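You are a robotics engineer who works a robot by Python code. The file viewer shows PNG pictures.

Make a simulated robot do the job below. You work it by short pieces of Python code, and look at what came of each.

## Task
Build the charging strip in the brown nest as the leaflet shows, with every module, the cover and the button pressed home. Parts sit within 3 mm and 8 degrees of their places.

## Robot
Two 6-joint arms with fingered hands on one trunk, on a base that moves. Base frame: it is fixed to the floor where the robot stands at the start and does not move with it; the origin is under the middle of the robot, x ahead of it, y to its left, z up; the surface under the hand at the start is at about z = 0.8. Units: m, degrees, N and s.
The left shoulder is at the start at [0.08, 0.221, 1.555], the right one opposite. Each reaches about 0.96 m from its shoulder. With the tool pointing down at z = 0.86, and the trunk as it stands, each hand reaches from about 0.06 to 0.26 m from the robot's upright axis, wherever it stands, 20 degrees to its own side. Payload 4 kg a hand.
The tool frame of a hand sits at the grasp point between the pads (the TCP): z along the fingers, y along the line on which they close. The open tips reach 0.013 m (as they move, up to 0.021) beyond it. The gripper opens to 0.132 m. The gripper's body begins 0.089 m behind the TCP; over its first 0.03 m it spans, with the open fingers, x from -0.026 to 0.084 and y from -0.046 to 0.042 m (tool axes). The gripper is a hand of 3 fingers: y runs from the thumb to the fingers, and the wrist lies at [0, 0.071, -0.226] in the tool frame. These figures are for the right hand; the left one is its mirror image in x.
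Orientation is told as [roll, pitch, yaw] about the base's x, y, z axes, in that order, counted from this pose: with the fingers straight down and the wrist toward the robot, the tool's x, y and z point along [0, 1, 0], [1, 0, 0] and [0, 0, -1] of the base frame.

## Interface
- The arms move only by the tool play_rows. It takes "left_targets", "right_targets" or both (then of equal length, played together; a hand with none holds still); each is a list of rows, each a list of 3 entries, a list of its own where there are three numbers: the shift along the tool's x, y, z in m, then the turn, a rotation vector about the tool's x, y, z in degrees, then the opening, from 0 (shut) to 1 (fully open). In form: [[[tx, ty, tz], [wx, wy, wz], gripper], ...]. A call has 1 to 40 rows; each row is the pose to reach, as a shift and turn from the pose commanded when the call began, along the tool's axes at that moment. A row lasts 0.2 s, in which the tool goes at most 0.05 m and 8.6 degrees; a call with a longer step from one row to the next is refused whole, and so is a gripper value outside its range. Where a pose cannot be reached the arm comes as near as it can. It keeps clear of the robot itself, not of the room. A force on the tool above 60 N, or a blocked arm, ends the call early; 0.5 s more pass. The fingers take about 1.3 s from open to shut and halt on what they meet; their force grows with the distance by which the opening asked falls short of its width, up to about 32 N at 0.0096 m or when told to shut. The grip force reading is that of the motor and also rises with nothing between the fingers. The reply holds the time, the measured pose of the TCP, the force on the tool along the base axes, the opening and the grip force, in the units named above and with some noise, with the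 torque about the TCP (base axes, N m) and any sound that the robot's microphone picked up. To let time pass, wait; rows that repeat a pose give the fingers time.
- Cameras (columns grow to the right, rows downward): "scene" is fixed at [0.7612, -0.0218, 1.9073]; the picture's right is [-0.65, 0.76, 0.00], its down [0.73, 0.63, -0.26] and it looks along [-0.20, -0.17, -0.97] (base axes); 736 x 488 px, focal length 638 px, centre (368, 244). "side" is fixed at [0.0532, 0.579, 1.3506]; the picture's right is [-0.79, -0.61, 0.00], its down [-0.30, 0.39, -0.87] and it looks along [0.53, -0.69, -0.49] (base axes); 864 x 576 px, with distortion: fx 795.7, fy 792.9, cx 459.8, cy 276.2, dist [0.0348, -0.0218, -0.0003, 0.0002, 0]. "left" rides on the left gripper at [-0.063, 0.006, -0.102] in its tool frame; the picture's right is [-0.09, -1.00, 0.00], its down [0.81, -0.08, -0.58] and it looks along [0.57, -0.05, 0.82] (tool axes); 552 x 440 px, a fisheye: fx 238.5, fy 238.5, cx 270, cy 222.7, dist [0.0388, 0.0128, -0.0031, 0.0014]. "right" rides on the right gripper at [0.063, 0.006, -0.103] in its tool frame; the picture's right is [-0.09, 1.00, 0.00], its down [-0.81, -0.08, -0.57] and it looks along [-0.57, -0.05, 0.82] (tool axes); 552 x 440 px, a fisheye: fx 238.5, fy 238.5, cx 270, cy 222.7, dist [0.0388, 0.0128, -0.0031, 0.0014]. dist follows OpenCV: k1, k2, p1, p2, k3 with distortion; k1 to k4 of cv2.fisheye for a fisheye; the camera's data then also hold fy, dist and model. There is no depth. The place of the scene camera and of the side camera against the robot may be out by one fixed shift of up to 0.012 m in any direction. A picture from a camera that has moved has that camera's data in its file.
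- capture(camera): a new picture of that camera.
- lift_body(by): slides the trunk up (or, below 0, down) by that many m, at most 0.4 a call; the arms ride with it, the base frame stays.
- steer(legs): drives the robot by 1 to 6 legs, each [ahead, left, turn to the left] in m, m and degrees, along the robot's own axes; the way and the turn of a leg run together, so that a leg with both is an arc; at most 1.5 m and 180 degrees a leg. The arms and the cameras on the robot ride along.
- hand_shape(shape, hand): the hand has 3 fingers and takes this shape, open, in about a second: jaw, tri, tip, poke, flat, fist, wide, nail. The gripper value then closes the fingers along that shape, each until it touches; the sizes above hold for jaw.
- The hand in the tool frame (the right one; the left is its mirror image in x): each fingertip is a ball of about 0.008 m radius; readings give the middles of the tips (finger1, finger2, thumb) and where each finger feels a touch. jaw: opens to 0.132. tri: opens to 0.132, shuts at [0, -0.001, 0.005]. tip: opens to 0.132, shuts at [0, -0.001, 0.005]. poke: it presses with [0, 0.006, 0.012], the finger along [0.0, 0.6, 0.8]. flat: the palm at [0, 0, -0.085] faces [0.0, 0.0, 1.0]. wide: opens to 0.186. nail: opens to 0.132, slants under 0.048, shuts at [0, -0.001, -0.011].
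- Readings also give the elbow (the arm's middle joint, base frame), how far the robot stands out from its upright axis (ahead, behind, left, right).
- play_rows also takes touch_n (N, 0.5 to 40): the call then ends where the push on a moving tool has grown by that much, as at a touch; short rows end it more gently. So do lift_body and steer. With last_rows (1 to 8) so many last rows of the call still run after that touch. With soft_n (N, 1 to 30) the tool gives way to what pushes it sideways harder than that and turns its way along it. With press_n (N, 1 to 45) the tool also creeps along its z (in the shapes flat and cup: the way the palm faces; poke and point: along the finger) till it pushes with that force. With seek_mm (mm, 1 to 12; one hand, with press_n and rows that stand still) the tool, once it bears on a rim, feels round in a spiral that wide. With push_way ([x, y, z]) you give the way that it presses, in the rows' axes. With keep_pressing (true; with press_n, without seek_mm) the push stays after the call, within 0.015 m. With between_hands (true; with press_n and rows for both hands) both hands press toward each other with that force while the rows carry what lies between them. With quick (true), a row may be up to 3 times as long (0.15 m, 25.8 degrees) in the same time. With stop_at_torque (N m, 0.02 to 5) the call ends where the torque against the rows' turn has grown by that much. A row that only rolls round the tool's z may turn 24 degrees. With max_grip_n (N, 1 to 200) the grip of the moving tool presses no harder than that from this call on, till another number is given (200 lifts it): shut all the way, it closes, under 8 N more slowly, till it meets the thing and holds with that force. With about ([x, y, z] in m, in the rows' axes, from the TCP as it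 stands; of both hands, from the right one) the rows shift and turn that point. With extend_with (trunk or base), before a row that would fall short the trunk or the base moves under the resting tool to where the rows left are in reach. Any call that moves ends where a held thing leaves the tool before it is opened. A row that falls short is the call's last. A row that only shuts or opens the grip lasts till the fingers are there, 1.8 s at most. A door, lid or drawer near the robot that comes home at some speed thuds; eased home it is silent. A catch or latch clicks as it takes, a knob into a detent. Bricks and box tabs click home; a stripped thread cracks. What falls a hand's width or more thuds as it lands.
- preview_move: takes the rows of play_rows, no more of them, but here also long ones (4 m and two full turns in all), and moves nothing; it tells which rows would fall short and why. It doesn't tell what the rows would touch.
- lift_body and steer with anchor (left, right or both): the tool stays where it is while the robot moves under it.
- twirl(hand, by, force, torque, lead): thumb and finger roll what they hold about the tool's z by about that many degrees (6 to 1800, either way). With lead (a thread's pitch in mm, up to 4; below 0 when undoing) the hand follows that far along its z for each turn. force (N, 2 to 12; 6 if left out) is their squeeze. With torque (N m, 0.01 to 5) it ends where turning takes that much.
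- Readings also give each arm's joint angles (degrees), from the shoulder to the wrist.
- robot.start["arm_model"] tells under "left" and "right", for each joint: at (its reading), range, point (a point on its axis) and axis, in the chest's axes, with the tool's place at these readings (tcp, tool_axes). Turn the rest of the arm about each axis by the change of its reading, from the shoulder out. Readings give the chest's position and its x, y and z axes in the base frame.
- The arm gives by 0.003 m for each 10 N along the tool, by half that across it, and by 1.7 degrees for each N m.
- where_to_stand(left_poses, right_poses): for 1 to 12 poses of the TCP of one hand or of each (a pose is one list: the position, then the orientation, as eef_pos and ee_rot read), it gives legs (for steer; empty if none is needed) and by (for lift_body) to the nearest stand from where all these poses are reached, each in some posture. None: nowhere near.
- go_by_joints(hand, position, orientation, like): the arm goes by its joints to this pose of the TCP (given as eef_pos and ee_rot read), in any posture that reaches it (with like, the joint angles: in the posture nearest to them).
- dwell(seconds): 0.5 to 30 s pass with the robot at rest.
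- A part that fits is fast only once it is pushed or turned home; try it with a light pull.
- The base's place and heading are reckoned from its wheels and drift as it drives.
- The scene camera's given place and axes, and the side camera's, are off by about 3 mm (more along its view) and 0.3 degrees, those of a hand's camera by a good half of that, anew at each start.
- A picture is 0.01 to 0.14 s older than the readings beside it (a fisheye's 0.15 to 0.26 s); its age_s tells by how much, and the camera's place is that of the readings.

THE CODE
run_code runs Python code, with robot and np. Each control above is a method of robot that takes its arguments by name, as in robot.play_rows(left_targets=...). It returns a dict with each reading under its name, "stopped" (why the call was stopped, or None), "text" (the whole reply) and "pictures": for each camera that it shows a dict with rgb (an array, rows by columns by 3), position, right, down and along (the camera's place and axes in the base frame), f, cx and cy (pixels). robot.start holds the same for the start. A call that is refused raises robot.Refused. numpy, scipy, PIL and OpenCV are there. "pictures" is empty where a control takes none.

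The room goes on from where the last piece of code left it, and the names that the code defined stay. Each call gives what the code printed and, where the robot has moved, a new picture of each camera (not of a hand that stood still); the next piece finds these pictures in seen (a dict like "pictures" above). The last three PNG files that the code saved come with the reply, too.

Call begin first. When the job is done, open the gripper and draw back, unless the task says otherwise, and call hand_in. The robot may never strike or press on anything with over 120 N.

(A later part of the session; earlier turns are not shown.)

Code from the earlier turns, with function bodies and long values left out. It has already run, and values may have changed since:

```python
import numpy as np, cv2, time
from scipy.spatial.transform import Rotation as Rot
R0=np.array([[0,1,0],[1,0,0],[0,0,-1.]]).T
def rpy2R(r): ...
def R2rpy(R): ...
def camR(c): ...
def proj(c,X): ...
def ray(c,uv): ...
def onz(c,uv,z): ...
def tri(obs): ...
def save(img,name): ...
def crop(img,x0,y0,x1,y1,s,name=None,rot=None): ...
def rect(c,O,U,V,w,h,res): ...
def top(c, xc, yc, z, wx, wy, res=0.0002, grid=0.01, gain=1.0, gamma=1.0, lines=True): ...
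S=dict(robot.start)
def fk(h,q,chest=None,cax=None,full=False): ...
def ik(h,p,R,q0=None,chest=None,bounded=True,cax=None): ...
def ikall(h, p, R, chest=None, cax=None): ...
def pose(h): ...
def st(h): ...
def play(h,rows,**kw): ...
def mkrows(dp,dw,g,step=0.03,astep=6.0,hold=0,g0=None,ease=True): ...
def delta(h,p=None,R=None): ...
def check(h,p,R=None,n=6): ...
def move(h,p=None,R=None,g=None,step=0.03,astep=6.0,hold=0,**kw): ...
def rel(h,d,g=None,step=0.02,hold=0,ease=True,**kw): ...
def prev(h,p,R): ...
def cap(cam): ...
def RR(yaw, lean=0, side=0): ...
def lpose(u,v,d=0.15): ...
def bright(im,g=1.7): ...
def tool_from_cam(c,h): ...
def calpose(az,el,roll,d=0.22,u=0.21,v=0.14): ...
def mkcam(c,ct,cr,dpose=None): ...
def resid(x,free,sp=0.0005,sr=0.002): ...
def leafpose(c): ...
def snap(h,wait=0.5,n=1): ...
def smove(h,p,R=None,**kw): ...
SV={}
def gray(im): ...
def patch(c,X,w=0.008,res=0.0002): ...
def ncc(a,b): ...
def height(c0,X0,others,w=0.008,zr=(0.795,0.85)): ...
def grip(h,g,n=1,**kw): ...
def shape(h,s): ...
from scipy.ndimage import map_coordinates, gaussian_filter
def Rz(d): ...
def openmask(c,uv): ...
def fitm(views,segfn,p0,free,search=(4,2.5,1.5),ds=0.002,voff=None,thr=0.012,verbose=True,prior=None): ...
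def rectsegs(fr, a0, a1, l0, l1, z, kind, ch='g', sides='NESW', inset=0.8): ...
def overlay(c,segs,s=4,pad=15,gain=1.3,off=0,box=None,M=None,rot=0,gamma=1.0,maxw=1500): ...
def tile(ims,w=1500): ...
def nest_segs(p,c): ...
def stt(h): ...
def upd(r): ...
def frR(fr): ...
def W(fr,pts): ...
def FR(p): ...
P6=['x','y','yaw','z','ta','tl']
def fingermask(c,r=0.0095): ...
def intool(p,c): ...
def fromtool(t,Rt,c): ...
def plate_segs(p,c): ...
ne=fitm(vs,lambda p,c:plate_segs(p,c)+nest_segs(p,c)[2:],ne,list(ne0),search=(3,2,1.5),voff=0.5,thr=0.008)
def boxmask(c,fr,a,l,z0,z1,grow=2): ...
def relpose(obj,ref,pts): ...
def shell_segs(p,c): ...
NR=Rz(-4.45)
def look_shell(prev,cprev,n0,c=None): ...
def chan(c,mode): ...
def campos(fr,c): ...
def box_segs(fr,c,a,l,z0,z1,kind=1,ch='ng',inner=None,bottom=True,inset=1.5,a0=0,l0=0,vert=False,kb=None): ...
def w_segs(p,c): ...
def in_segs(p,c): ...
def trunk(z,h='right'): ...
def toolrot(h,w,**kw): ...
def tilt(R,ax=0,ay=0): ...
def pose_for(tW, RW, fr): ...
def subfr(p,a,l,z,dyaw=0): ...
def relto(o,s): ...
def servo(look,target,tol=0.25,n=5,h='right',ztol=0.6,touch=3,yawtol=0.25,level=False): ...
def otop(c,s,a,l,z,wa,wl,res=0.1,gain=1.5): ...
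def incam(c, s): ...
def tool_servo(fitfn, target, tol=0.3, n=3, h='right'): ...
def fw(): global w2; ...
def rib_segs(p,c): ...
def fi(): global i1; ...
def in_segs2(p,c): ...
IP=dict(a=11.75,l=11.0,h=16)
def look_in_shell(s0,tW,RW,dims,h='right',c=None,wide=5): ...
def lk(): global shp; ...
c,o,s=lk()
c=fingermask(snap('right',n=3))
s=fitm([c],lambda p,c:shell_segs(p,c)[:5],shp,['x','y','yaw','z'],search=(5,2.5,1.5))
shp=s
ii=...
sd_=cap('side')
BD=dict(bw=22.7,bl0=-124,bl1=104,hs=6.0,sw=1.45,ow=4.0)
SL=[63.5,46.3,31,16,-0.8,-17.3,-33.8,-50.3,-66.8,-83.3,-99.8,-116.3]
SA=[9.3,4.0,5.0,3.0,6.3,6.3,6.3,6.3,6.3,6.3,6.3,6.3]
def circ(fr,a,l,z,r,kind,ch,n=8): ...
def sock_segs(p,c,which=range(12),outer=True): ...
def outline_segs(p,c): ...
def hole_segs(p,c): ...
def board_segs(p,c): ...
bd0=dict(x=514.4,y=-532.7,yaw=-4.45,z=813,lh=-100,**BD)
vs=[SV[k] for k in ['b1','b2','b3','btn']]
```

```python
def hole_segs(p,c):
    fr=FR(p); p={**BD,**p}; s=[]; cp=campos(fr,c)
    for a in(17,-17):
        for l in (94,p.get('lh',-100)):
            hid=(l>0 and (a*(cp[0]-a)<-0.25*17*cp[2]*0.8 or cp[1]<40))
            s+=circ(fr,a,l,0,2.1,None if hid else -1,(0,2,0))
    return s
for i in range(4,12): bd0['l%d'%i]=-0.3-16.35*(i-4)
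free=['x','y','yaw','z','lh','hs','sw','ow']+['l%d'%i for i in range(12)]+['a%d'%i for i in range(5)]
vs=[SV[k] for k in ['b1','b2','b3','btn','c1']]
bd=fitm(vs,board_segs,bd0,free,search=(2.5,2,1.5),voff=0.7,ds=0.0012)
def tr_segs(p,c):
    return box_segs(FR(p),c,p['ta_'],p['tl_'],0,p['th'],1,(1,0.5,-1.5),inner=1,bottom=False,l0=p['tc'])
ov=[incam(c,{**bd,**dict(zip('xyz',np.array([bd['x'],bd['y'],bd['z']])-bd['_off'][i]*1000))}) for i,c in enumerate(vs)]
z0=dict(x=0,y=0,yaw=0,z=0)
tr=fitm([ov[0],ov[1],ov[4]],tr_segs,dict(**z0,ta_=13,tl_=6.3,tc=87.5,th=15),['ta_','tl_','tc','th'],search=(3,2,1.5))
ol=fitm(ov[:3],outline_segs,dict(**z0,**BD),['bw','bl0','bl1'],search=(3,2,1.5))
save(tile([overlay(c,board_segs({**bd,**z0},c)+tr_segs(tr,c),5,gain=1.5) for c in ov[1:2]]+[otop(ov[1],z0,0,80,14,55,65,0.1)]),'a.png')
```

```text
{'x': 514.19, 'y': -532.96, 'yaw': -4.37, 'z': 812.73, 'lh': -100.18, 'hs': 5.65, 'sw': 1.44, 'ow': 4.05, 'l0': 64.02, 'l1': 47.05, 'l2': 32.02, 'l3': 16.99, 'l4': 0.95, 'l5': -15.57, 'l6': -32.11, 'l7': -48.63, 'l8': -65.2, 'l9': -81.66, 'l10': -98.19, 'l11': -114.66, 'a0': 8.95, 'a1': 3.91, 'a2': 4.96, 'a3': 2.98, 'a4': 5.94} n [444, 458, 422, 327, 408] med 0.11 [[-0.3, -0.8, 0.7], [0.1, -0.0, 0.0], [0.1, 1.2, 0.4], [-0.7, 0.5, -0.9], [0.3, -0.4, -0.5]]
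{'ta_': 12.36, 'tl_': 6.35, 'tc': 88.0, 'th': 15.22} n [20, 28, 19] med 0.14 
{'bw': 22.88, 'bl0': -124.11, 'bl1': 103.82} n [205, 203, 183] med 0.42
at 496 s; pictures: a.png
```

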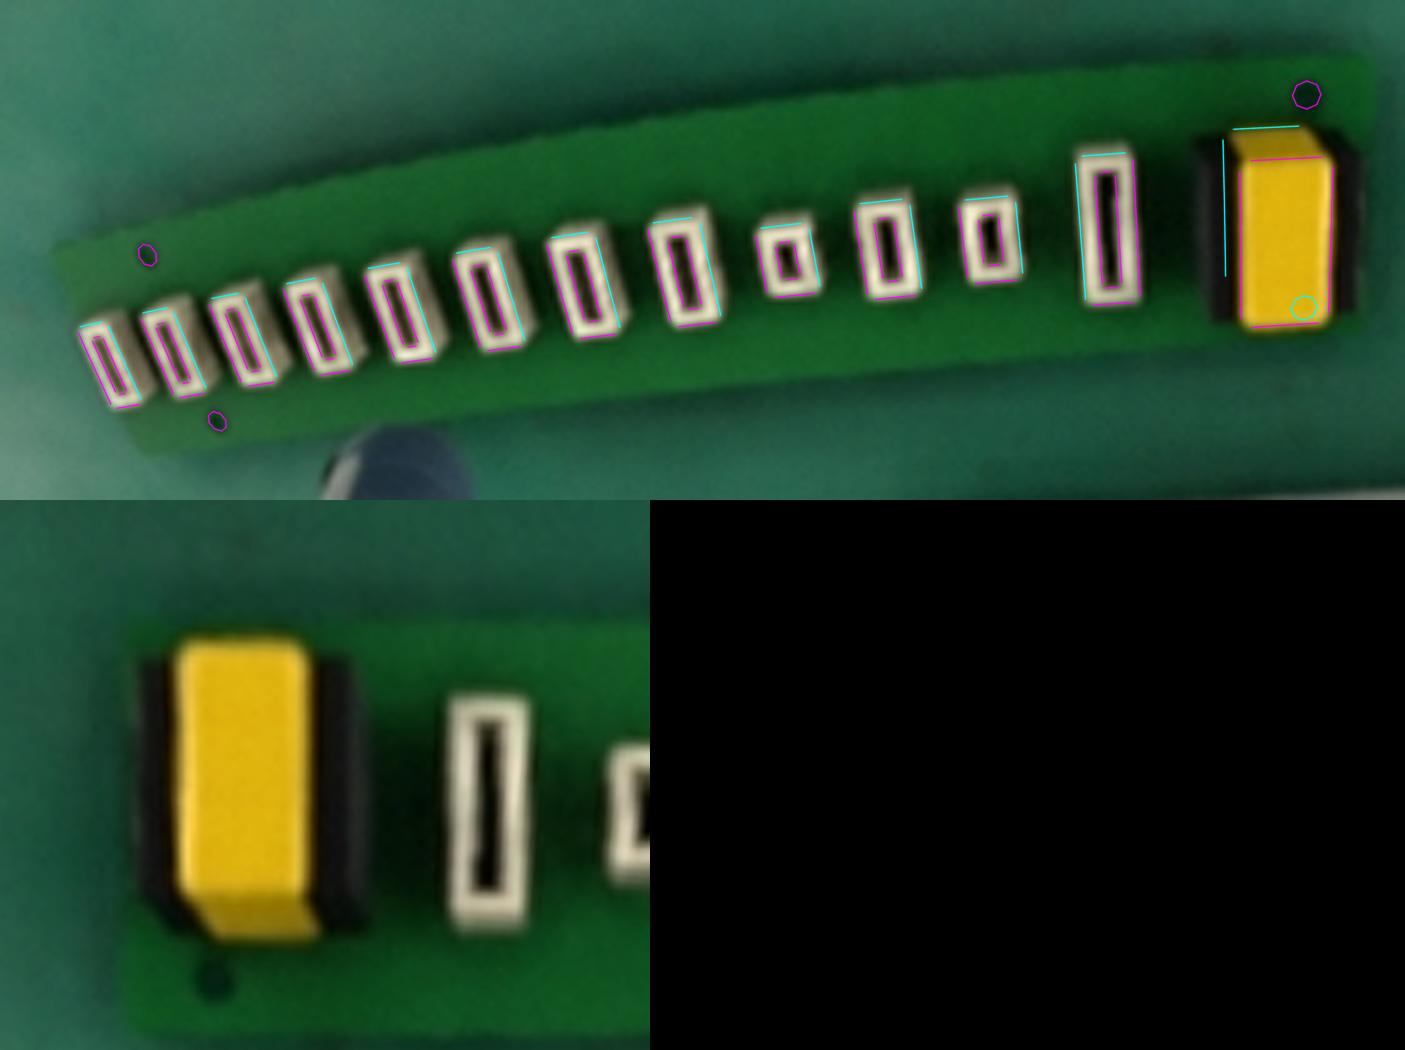

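```python
for k in free[4:]: BD[k]=bd[k]
BD.update(bw=23,bl0=-124,bl1=104)
smove('right',[0.52,-0.14,0.875],RR(86,0),g=0.4)
trunk(1.56)
smove('right',[0.56,-0.17,0.875],RR(30,10))
smove('right',[0.56,-0.17,0.872],RR(-4,10))
x,y,hd=S['robot x, y, heading']
r=upd(robot.steer(legs=[[0.02-x,-0.05-y,0]])); print(r['stopped'],S['robot x, y, heading'],S['chest position']); st('right')
trunk(1.535)
pg=W((bd['x'],bd['y'],bd['yaw']),[0,88,858])
smove('right',pg,RR(-4.4)); st('right')
c=fingermask(snap('right',n=3))
b1=fitm([c],lambda p,c:board_segs(p,c)+tr_segs({**tr,**p},c),{k:bd[k] for k in['x','y','yaw','z']},['x','y','yaw'],search=(3,2,1.5),ds=0.0012)
save(overlay(c,board_segs(b1,c)+tr_segs({**tr,**b1},c)+outline_segs(b1,c),5,gain=1.5),'a.png')
```

```text
None [0.0163, -0.0471, -0.5] [0.0238, -0.0444, 1.5609]
right p [ 0.5167 -0.3017  0.8715] r [0.3, -9.9, -4.2] F [0.6, 0.3, -0.2] M [-0.01, 0.0, 0.02] op 0.0517 gf 0.0 q [4.4, 12.8, 0.0, 67.3, 0.0, -110.0, -1.1] stop None cz 1.5609
right p [ 0.5222 -0.4458  0.8565] r [-0.1, -0.3, -4.2] F [-0.4, -0.7, -0.8] M [-0.01, 0.0, -0.02] op 0.0517 gf 0.1 q [19.6, 28.0, 0.0, 44.6, -10.9, -110.7, -16.4] stop None cz 1.5366
{'x': 515.33, 'y': -533.57, 'yaw': -3.73} n [216] med 0.24
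at 511 s; pictures: scene, right, left, side, a.png
```

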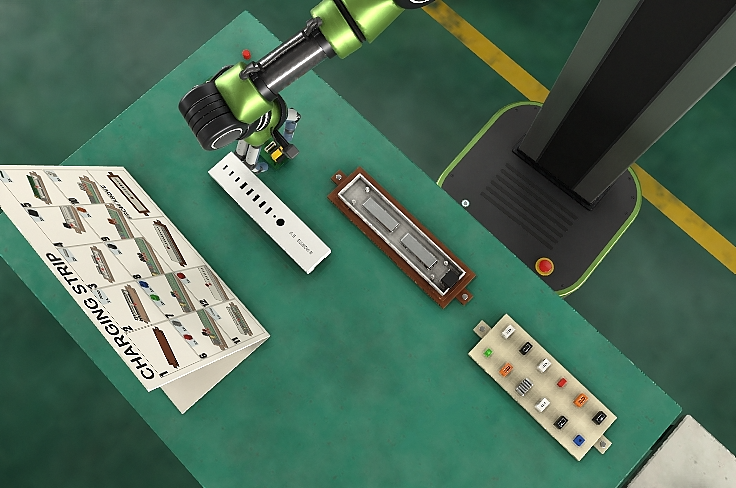

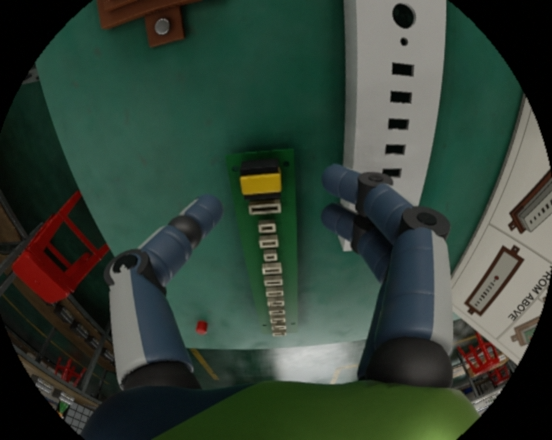

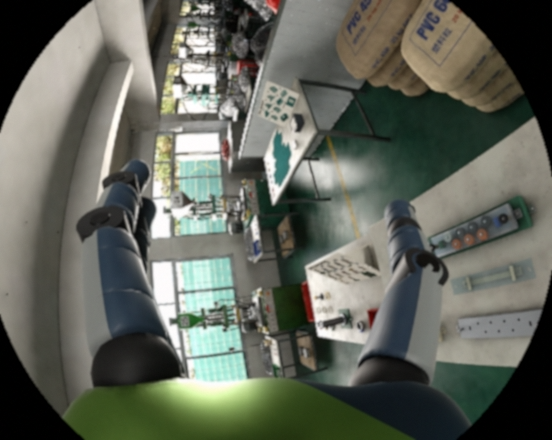

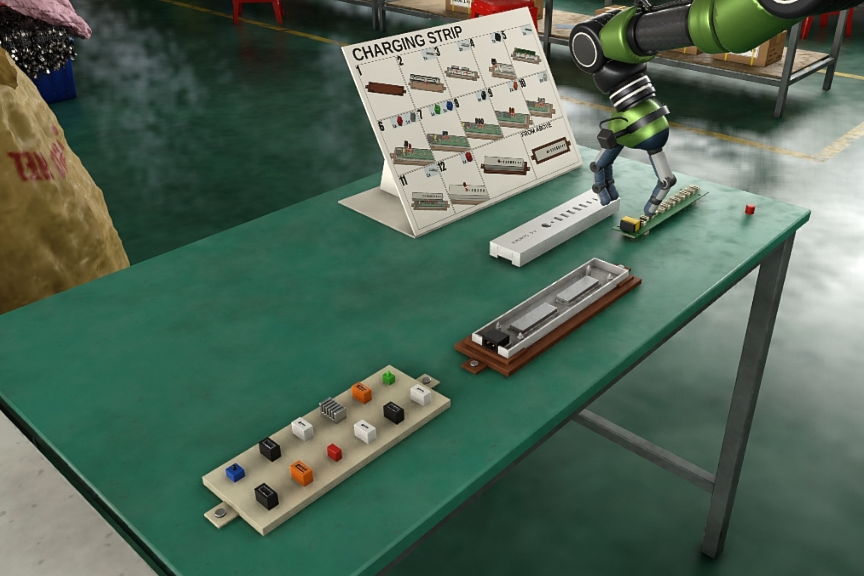

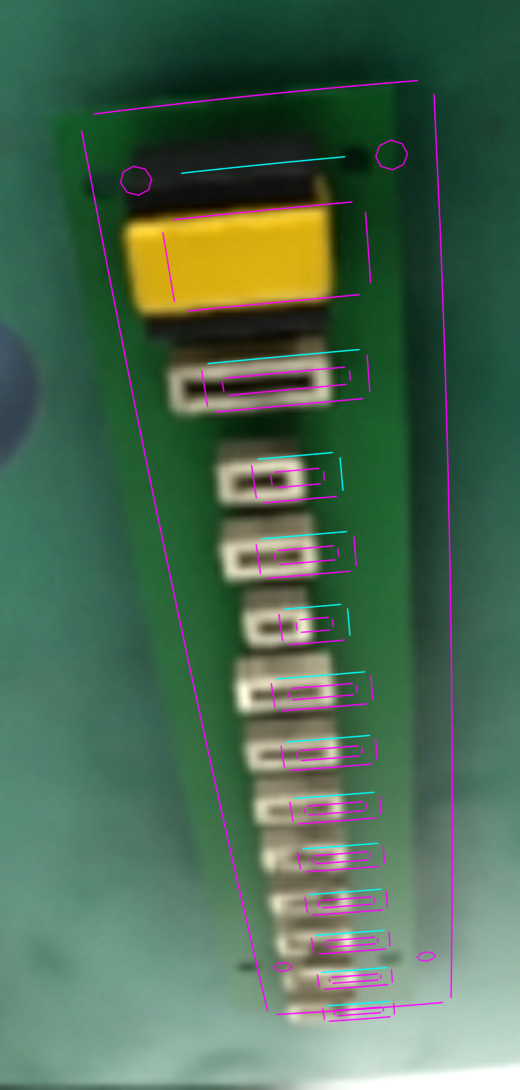

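```python
def coarse(c,segfn,p0,r=8,st_=1.0,yaws=(0,),ds=0.0015,ry=None):
    best=[]
    for dy in yaws:
        p=dict(p0); p['yaw']+=dy; segs=[s for s in segfn(p,c) if s[2] is not None]
        X=[];Nn=[];K=[];C=[]
        for A,B,k,ch in segs:
            n=max(1,int(np.linalg.norm(B-A)/ds)); t=(np.arange(n)+.5)/n; x=A+t[:,None]*(B-A); uv=proj(c,x); tg=proj(c,x+(B-A)/np.linalg.norm(B-A)*1e-4)-uv
            tg/=np.linalg.norm(tg,axis=1,keepdims=True); X.append(x); Nn.append(np.c_[tg[:,1],-tg[:,0]]); K+=[k]*n; C+=[ch]*n
        X=np.vstack(X); Nn=np.vstack(Nn); K=np.array(K); chs=list(set(C)); CI=np.array([chs.index(k) for k in C])
        R=Rz(p['yaw'])
        for a in np.arange(-r,r+.01,st_):
            for b in np.arange(-(ry or r),(ry or r)+.01,st_):
                d=R@[a,b,0]; uv=proj(c,X+d/1000); ok=openmask(c,uv) if c.get('model')=='fisheye' else np.ones(len(uv),bool); sc=0
                for j,ch in enumerate(chs):
                    m=ok&(CI==j); g=chan(c,ch)
                    f=lambda s: map_coordinates(g,[(uv[m]+s*Nn[m])[:,1],(uv[m]+s*Nn[m])[:,0]],order=1,mode='nearest')
                    u,v,w=f(1.2),f(-1.2),f(0); k=K[m]
                    e=np.where(np.abs(k)==2,(2*w-u-v)*np.sign(k),np.where(k==0,np.abs(u-v),(u-v)*k)); sc+=np.clip(e,-0.25,0.25).sum()
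                best.append((sc,p['x']+d[0],p['y']+d[1],p['yaw']))
    sc,x,y,yaw=max(best); return {**p0,'x':x,'y':y,'yaw':yaw}
TR={k:tr[k] for k in ['ta_','tl_','tc','th']}
def bseg(p,c): return board_segs(p,c)+tr_segs({**TR,**p},c)
b1=coarse(c,bseg,{k:bd[k] for k in['x','y','yaw','z']},yaws=(-0.5,0,0.5))
b1=fitm([c],bseg,b1,['x','y','yaw'],search=(2.5,2,1.5),ds=0.0012)
save(overlay(c,bseg(b1,c)+outline_segs(b1,c),5,gain=1.5),'a.png')
```

```text
{'x': 508.97, 'y': -533.09, 'yaw': -4.76} n [509] med 0.17
at 511 s; pictures: a.png
```

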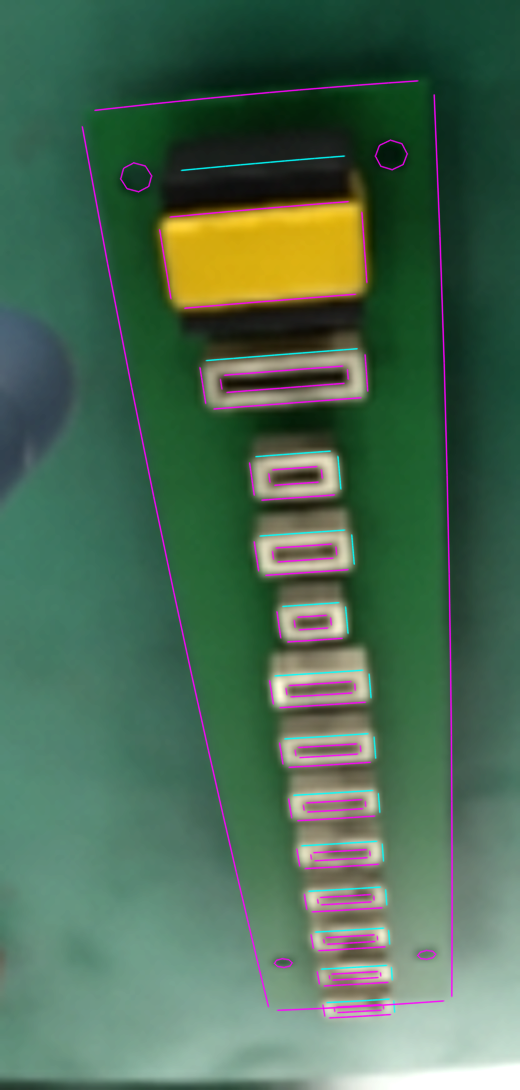

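```python
Rg=tilt(RR(b1['yaw']),ax=-1.0)
smove('right',W(FR(b1),[0,88,30]),Rg,g=0.28,step=0.008,touch_n=3)
def fb():
    global b1
    c=fingermask(snap('right',n=2)); b1=fitm([c],bseg,b1,['x','y','yaw','z'],search=(3,2,1.5),ds=0.0012,verbose=False); return c,b1
def fbt():
    c,b=fb(); return c,dict(zip(['x','y','yaw','z'],subfr(b,0,88,0)))
c,o=tool_servo(fbt,(0,0))
dz=14.3-intool(o,c)[0][2]*1000
rel('right',[0,0,dz/1000],step=0.002,touch_n=3)
c,o=tool_servo(fbt,(0,0),n=1); stt('right')
grip('right',0.0,1,max_grip_n=24); upd(robot.dwell(seconds=0.5)); stt('right')
def fb6():
    global b1,cb
    c=fingermask(snap('right',n=2)); b1=fitm([c],bseg,fromtool(*intool(b1,cb),c),P6,search=(4,3,2,1.5),ds=0.0012); cb=c
    print('   z near/far',(W(FR(b1),[[0,94,0],[0,-100,0]])[:,2]*1000).round(1),'tr in tool',(c['tR'].T@(W(FR(b1),[0,88,0])-c['tp'])*1000).round(1)); return c,b1
cb=c; fb6()
for i in range(3):
    rel('right',[0,0,0.004],step=0.002); fb6()
stt('right')
```

```text
in tool [-0.71 -0.11 30.38] yaw -4.72 -4.77
  in tool [ 0.31 -0.01 30.54] yaw -4.84 -4.88
  in tool [-0.21  0.08 30.72] yaw -4.83 -4.88
  in tool [-0.11 -0.51 14.39] yaw -4.71 -4.78
  in tool [-0.8   0.45 14.41] yaw -4.78 -4.84
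right p [ 0.5147 -0.4453  0.8265] r [0.2, -0.6, -4.6] F [-0.3, 1.2, -0.2] M [-0.02, 0.03, 0.0] op 0.0378 gf 0.0 
   tips [[0.0123, 0.0263, 0.0047], [-0.0122, 0.0261, 0.0045], [-0.0001, -0.0276, 0.004]] touch None cz 1.5368 {}
right p [ 0.5148 -0.4453  0.8264] r [0.2, -0.6, -4.6] F [-0.17, 0.3, 0.04] M [0.03, -0.02, -0.01] op 0.0213 gf 23.5 
   tips [[0.0118, 0.0187, 0.005], [-0.012, 0.0183, 0.0051], [-0.0002, -0.0157, 0.0028]] touch [[0.0111, 0.0141, 0.0051], [-0.0108, 0.0147, 0.0047], [0.0006, -0.0096, 0.0031]] cz 1.5368 {}
{'x': 508.31, 'y': -534.1, 'yaw': -4.98, 'z': 812.91, 'ta': -0.03, 'tl': 3.09} n [495] med 0.18 
   z near/far [812.8 813. ] tr in tool [-1.1  1.1 13.6]
{'x': 507.3, 'y': -534.54, 'yaw': -5.04, 'z': 816.8, 'ta': 1.51, 'tl': 2.63} n [479] med 0.18 
   z near/far [819.3 814.2] tr in tool [-0.6  0.8 13.2]
{'x': 506.47, 'y': -533.26, 'yaw': -4.79, 'z': 817.22, 'ta': 2.6, 'tl': 2.23} n [480] med 0.18 
   z near/far [821.5 812.7] tr in tool [-0.3  0.7 13.1]
{'x': 507.15, 'y': -533.79, 'yaw': -4.89, 'z': 823.22, 'ta': 2.52, 'tl': 2.11} n [481] med 0.19 
   z near/far [827.4 818.8] tr in tool [-0.3  0.7 13.1]
right p [ 0.514  -0.4459  0.8402] r [0.3, -0.6, -4.6] F [0.7, -0.6, -0.3] M [0.03, 0.0, 0.03] op 0.0216 gf 24.4 
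   tips [[0.0116, 0.0183, 0.004], [-0.012, 0.0183, 0.0051], [0.0, -0.0169, 0.0032]] touch None cz 1.5368 {}
at 527 s; pictures: scene, right, side
```

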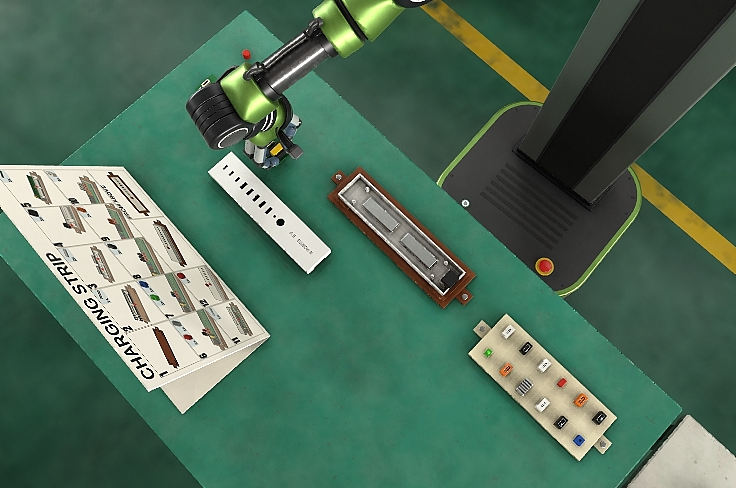

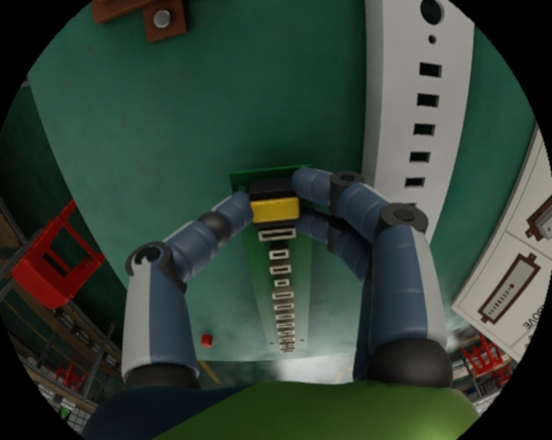

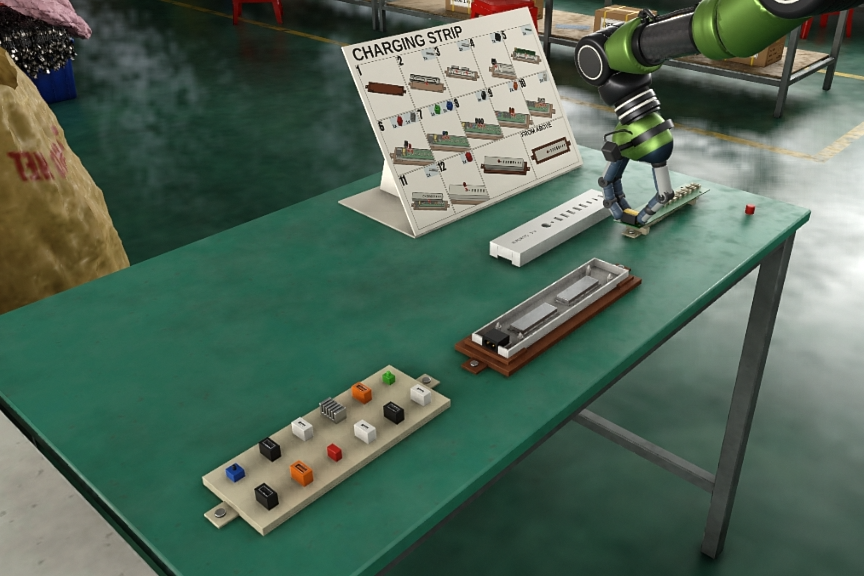

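```python
smove('right',[0.512,-0.44,0.86],step=0.008)
def bseg2(p,c): return bseg(p,c)+outline_segs(p,c)[:1]+outline_segs(p,c)[2:]
c=fingermask(snap('right',n=4)); b1=fitm([c],bseg2,fromtool(*intool(b1,cb),c),P6,search=(3,2,1.5),ds=0.0012); cb=c
tW,RW=intool(b1,c)
shp.update(x=485,y=-179.5,yaw=-4.8,z=808.3)
fr=list(subfr(shp,0,0,34)); fr[4]=0.8
p,R=pose_for(tW,RW,fr); print(p,R2rpy(R))
smove('right',[0.505,-0.40,0.866],R,step=0.01,astep=2)
smove('right',p,R,step=0.015); st('right')
c=fingermask(snap('right',n=4)); b1=fitm([c],bseg2,fromtool(tW,RW,c),P6,search=(3,2,1.5),ds=0.0012); cb=c
def rim_plate(p,c): return shell_segs(p,c)[:5]+plate_segs({**ne,'x':p['x'],'y':p['y'],'yaw':p['yaw'],'z0':p['z']-0.6},c)
c3=dict(c); c3['mask']=c['mask']|boxmask(c,subfr(b1,0,-10,0)[:4]+(b1['ta'],b1['tl']),23,114,-2,0)
s=coarse(c3,rim_plate,shp,r=6,yaws=(-0.4,0,0.4)); s=fitm([c3],rim_plate,s,['x','y','yaw','z'],search=(3,2,1.5),prior={'z':1})
print(relto(b1,s))
save(overlay(c,bseg2(b1,c)+rim_plate(s,c),5,gain=1.5),'a.png')
```

```text
{'x': 504.76, 'y': -527.22, 'yaw': -5.4, 'z': 842.14, 'ta': 3.07, 'tl': -3.14} n [611] med 0.19 
[ 0.492  -0.0915  0.8565] [-2.2001  2.2145 -4.3487]
Traceback (most recent call last):
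  File "code71", line 9, in <module>
    smove('right',[0.505,-0.40,0.866],R,step=0.01,astep=2)
    ~~~~~^^^^^^^^^^^^^^^^^^^^^^^^^^^^^^^^^^^^^^^^^^^^^^^^^
  File "code16", line 18, in smove
    if 'every row is in reach' not in t: raise RuntimeError('unreachable %s %s %s'%(q,e,t))
                                         ^^^^^^^^^^^^^^^^^^^^^^^^^^^^^^^^^^^^^^^^^^^^^^^^^^
RuntimeError: unreachable [  14.2   23.6    0.    51.2   -9.8 -115.   -11.1] 11.41069866507938 right hand would fall short: row 2, 3 (row 2: joint 5 at its end (1 is at the shoulder); short by 0.011 m and 1.0 degrees; the last pose is in reach with the trunk moved by 0.05 m; with extend_with the robot looks for a place from which the rows are in reach)
right fingertips at the last pose, as now bent (base frame): [[0.524, -0.389, 0.86], [0.522, -0.413, 0.861], [0.488, -0.398, 0.862]]
at 529 s; pictures: scene, right, side
```

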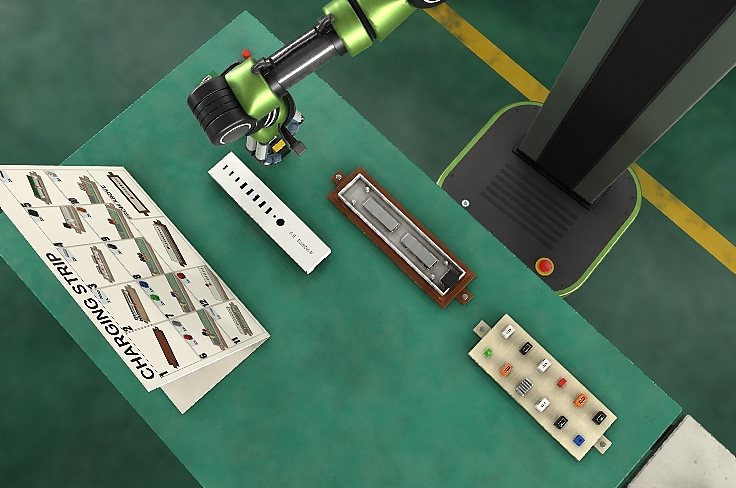

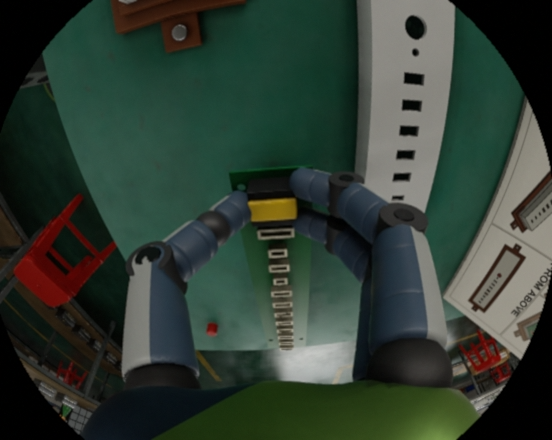

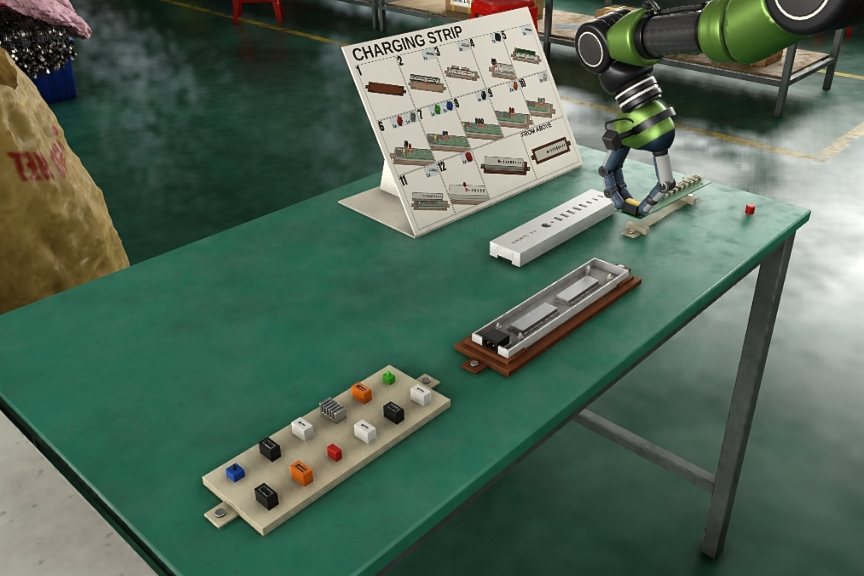

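```python
c=fingermask(snap('right',n=6),r=0.0085); cb=c
res_=[]
for tl in (-3,0,3):
    t=fitm([c],bseg,{**b1,'tl':tl,'ta':2.6},P6,search=(3,2,1.5,1.0),ds=0.0008); res_.append(t)
save(tile([overlay(c,bseg(res_[0],c)+outline_segs(res_[0],c),6.5,gain=1.6,box=(220,155,330,360)),overlay(c,bseg(res_[2],c)+outline_segs(res_[2],c),6.5,gain=1.6,box=(220,155,330,360))]),'a.png'); stt('right')
```

```text
{'x': 504.53, 'y': -527.36, 'yaw': -5.2, 'z': 842.2, 'ta': 2.92, 'tl': -1.77} n [662] med 0.17 
{'x': 504.53, 'y': -527.36, 'yaw': -5.2, 'z': 842.2, 'ta': 2.92, 'tl': -1.77} n [662] med 0.17 
{'x': 504.53, 'y': -527.36, 'yaw': -5.2, 'z': 842.2, 'ta': 2.92, 'tl': -1.77} n [662] med 0.17 
right p [ 0.5118 -0.4398  0.8598] r [0.1, -0.9, -4.7] F [-0.8, -0.6, -1.6] M [0.06, -0.02, 0.03] op 0.0203 gf 23.8 
   tips [[0.0124, 0.0169, 0.0026], [-0.0123, 0.0166, 0.0036], [0.0002, -0.0179, 0.0037]] touch None cz 1.5368 {}
at 529 s; pictures: scene, side, a.png
```

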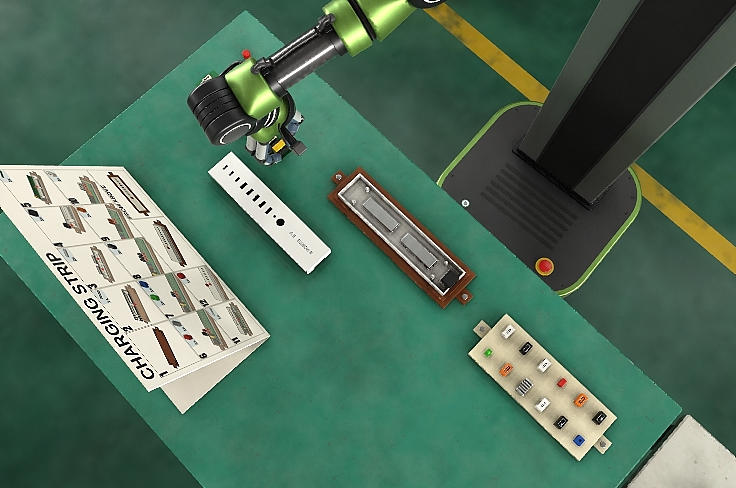

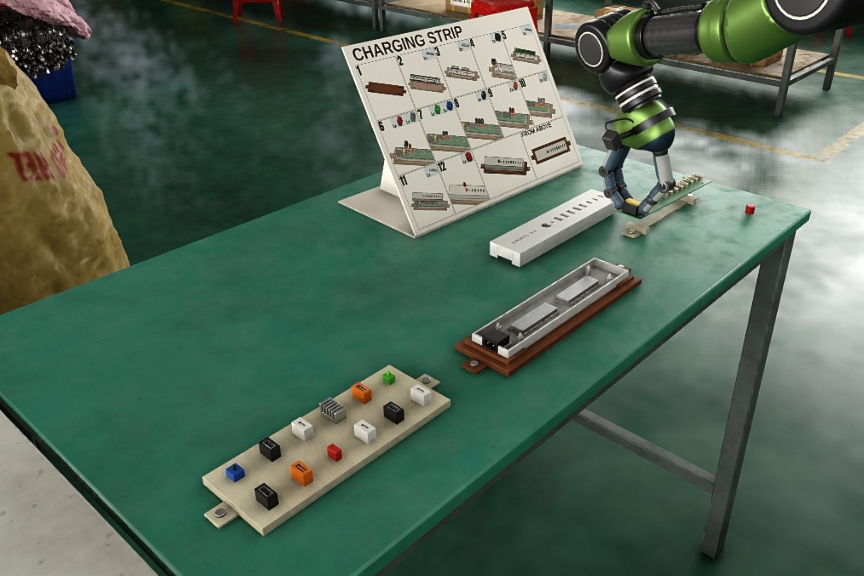

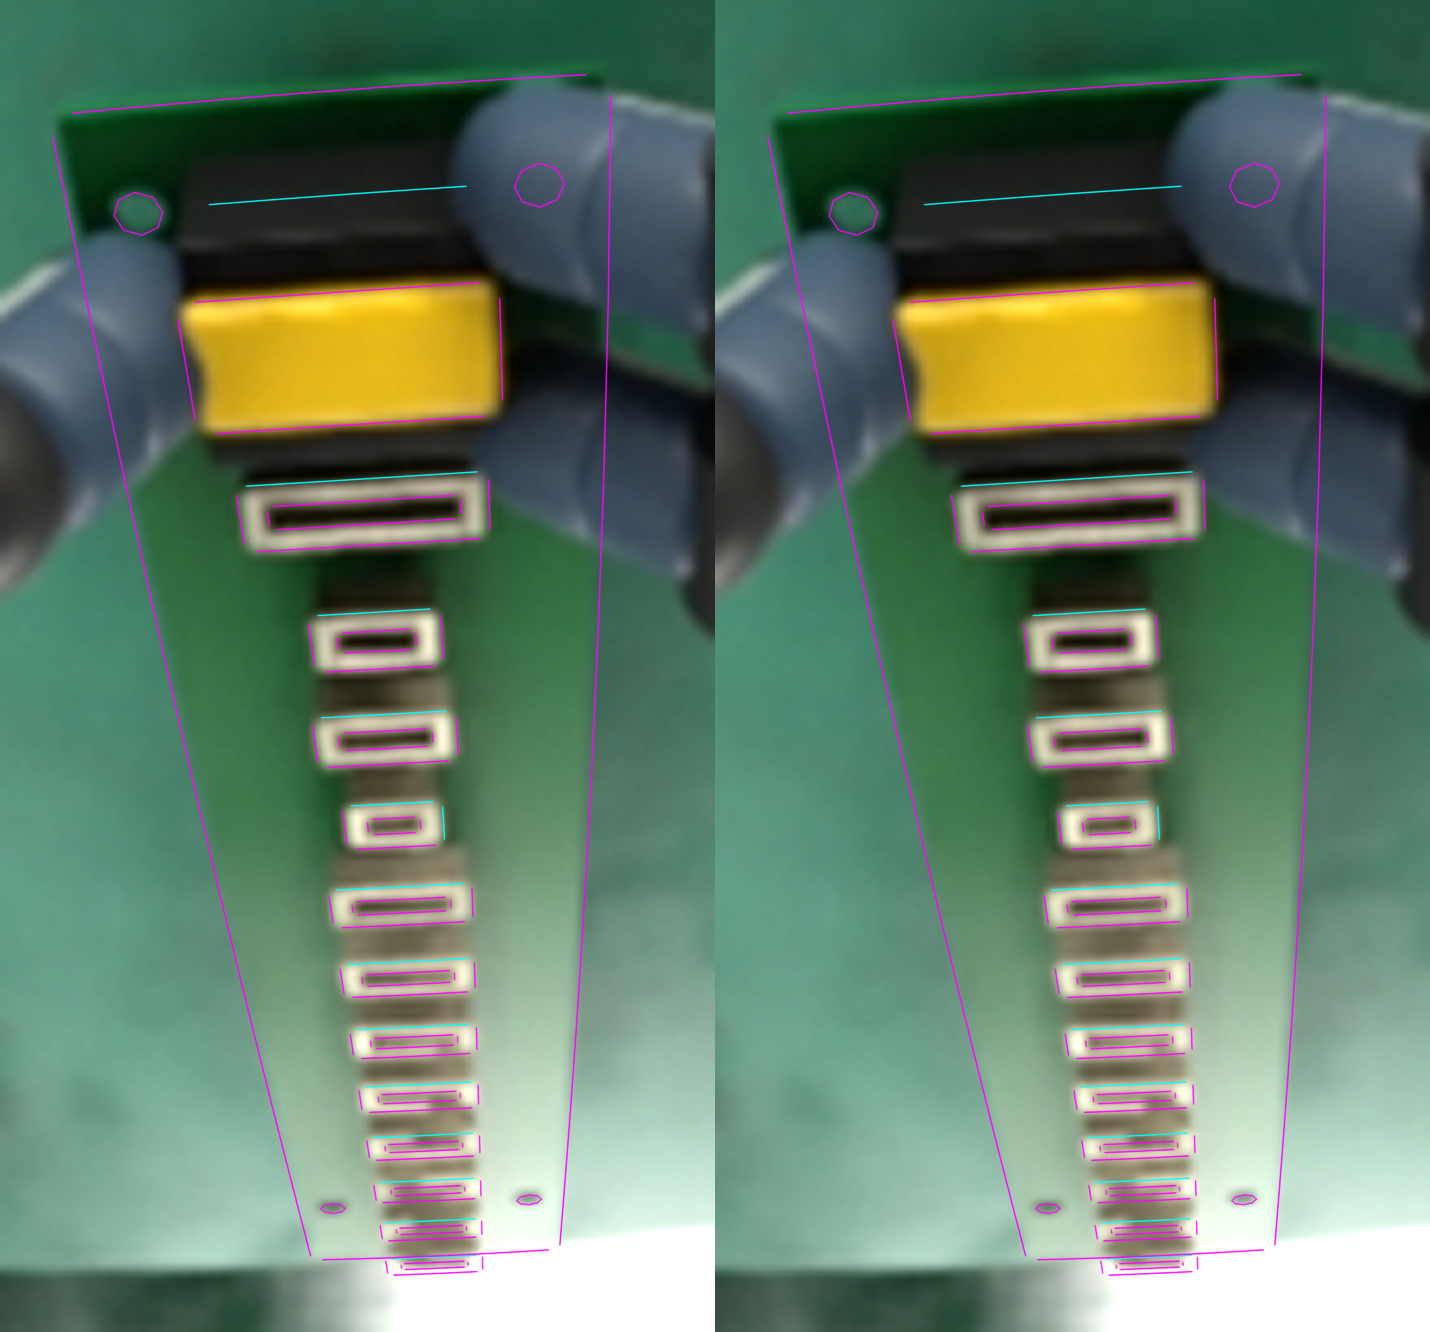

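```python
b1=res_[1]
grip('right',0.0,2,max_grip_n=18)
trunk(1.565)
def fb6(n=3,v=True):
    global b1,cb
    c=fingermask(snap('right',n=n),r=0.0085); b1=fitm([c],bseg,fromtool(*intool(b1,cb),c),P6,search=(3,2,1.5,1),ds=0.001,verbose=False); cb=c
    t,Rt=intool(b1,c)
    if v: print('   board in tool',(c['tR'].T@(W(FR(b1),[0,88,0])-c['tp'])*1000).round(1),Rot.from_matrix(R0@Rt).as_euler('xyz',degrees=True).round(2),'e',round(b1['_e'],2),'op',S['right_opening'],S['right_grasp_force'])
    return c,b1
c,_=fb6()
tW,RW=intool(b1,c)
fr=list(subfr(shp,0,0,32)); fr[4]=0.8
p,R=pose_for(tW,RW,fr); print(p,R2rpy(R))
smove('right',[0.505,-0.40,0.862],R,step=0.01,astep=2)
smove('right',p+[0,0,0.003],R,step=0.015); st('right')
c,_=fb6()
def rim_plate(p,c): return shell_segs(p,c)[:5]+plate_segs({**ne,'x':p['x'],'y':p['y'],'yaw':p['yaw'],'z0':p['z']-0.6},c)
def bmask(c,b): 
    c3=dict(c); c3['mask']=c['mask']|boxmask(c,subfr(b,0,-10,0)[:4]+(b['ta'],b['tl']),23,114,-2,0); return c3
c3=bmask(c,b1)
s=coarse(c3,rim_plate,shp,r=6,yaws=(-0.4,0,0.4)); s=fitm([c3],rim_plate,s,['x','y','yaw','z'],search=(3,2,1.5),prior={'z':1})
print(relto(b1,s))
save(overlay(c,bseg(b1,c)+rim_plate(s,c),4,gain=1.5),'a.png')
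```

```text
board in tool [-0.5  0.2 13.8] [ 2.14 -0.95 -0.6 ] e 0.15 op 0.0204 18.3
[ 0.4924 -0.091   0.8553] [-1.3281  0.9661 -4.2272]
right p [ 0.4926 -0.0911  0.8564] r [-1.8, 0.9, -4.3] F [-0.2, 0.3, -1.7] M [0.05, 0.01, -0.01] op 0.0213 gf 18.1 q [-21.5, 25.3, 0.0, 43.8, 15.6, -107.0, 25.0] stop None cz 1.563
   board in tool [-0.6  0.4 13.8] [ 2.55 -0.05 -0.67] e 0.19 op 0.0213 17.8
{'x': 487.17, 'y': -181.74, 'yaw': -4.67, 'z': 807.9} n [315] med 0.12 
(array([-2.1559,  2.1537, 33.12  ]), array([ 0.9372,  0.9094, -0.2314]))
at 540 s; pictures: scene, right, left, side, a.png
```

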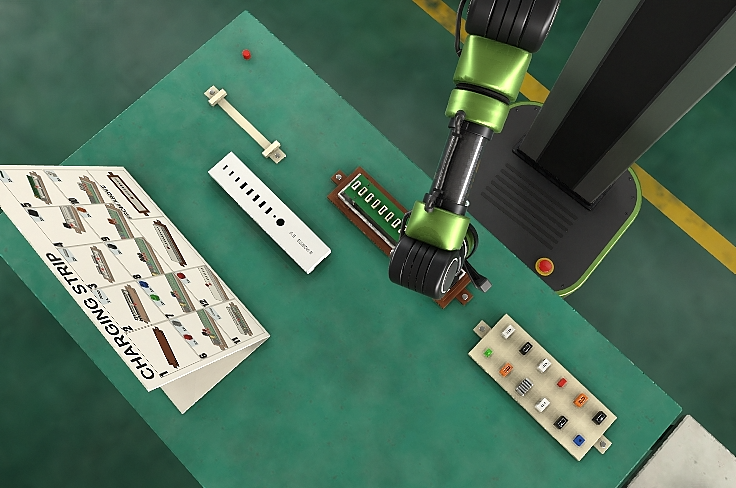

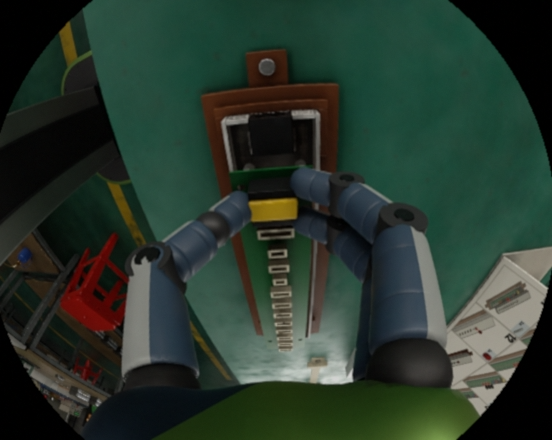

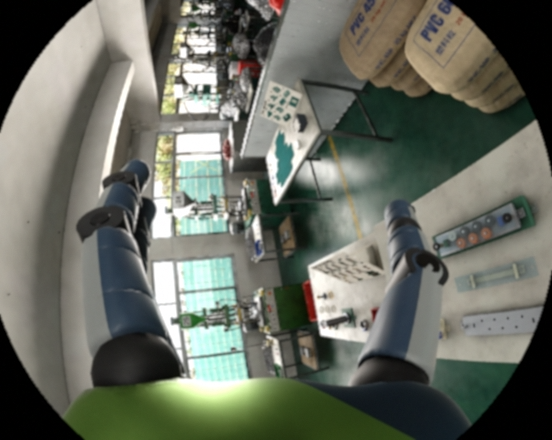

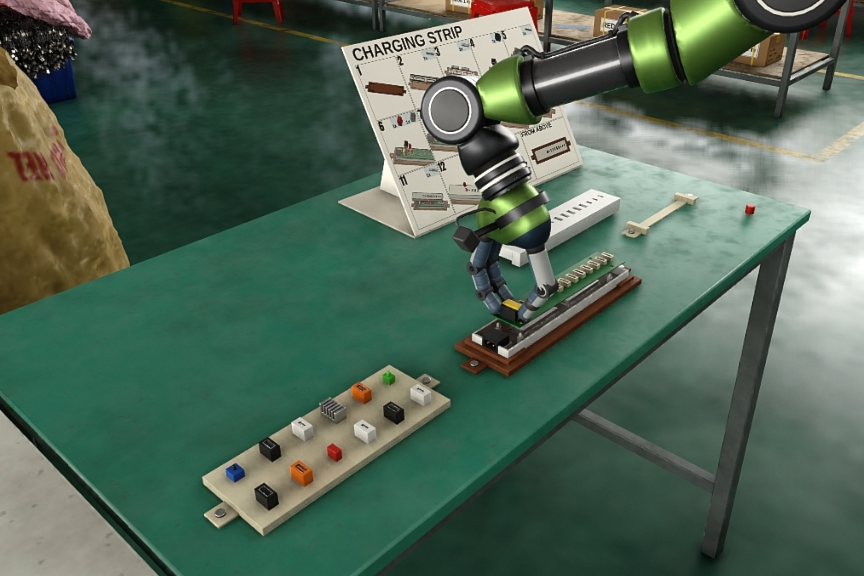

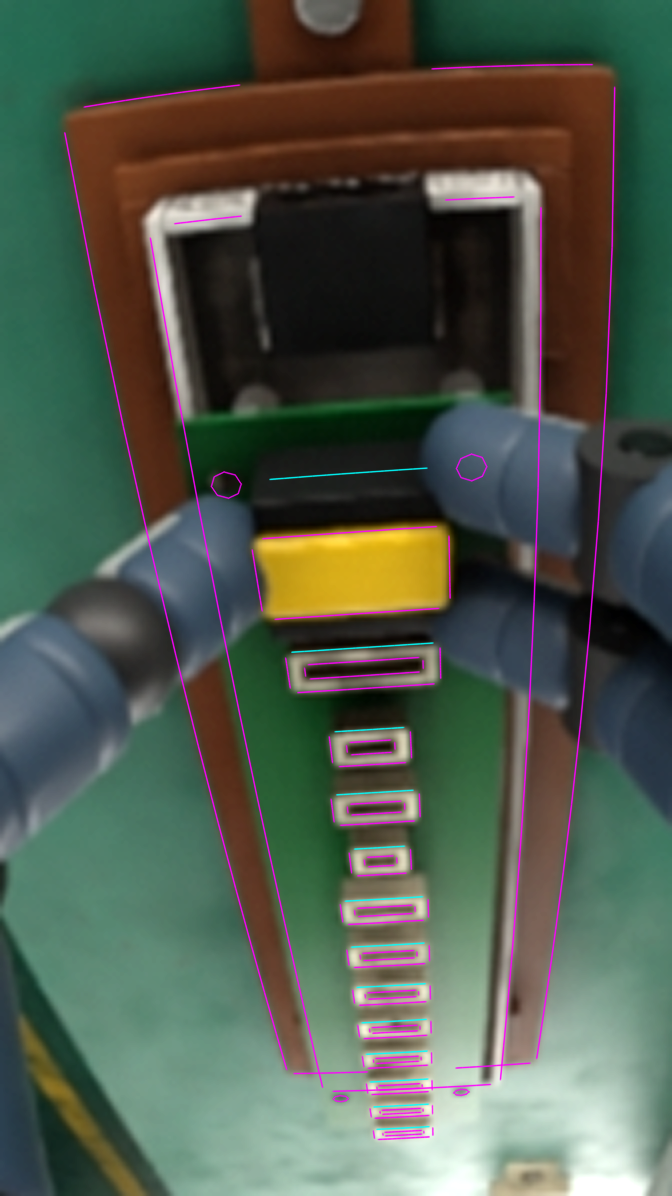

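```python
shp=s
def lk():
    global shp
    c,b=fb6(v=False); s=fitm([bmask(c,b)],rim_plate,shp,['x','y','yaw','z'],search=(4,2,1.5),prior={'z':1},verbose=False); shp=s
    return c,b,s
def holes(b,s):
    R=frR(FR(s)); return (((W(FR(b),[[17,94,0],[-17,94,0],[17,-100,0],[-17,-100,0]])-W(FR(s),[0,0,0]))@R*1000)-[[17,94,0],[-17,94,0],[17,-100,0],[-17,-100,0]]).round(1).tolist()
c,o,s=servo(lk,(0,0,22.0),n=5,tol=0.3,yawtol=0.15)
print(holes(o,s))
save(overlay(c,bseg(b1,c)+rim_plate(s,c),4,gain=1.5),'a.png')
```

```text
rel [-2.02  2.19 33.26] rot [ 0.96  0.83 -0.24] n 309 0.13 tp [ 0.4927 -0.0909  0.8562]
  rel [ 0.07  0.31 20.98] rot [1.04 0.86 0.31] n 360 0.22 tp [ 0.4944 -0.0932  0.8443]
  rel [-0.08  0.84 22.66] rot [ 0.94  1.11 -0.27] n 330 0.18 tp [ 0.4942 -0.0931  0.8455]
  rel [-0.79 -0.57 21.37] rot [ 0.97  1.22 -0.26] n 369 0.17 tp [ 0.4931 -0.0945  0.8449]
  rel [ 0.82  0.31 21.89] rot [1.12 1.08 0.31] n 374 0.31 tp [ 0.4944 -0.0936  0.8456]
  rel [ 0.82  0.3  21.94] rot [1.11 1.15 0.3 ] n 374 0.3 tp [ 0.4945 -0.0936  0.8456]
[[0.4, 0.4, 23.4], [0.4, 0.2, 24.1], [1.3, 0.4, 19.7], [1.3, 0.2, 20.4]]
at 547 s; pictures: scene, right, side, a.png
```

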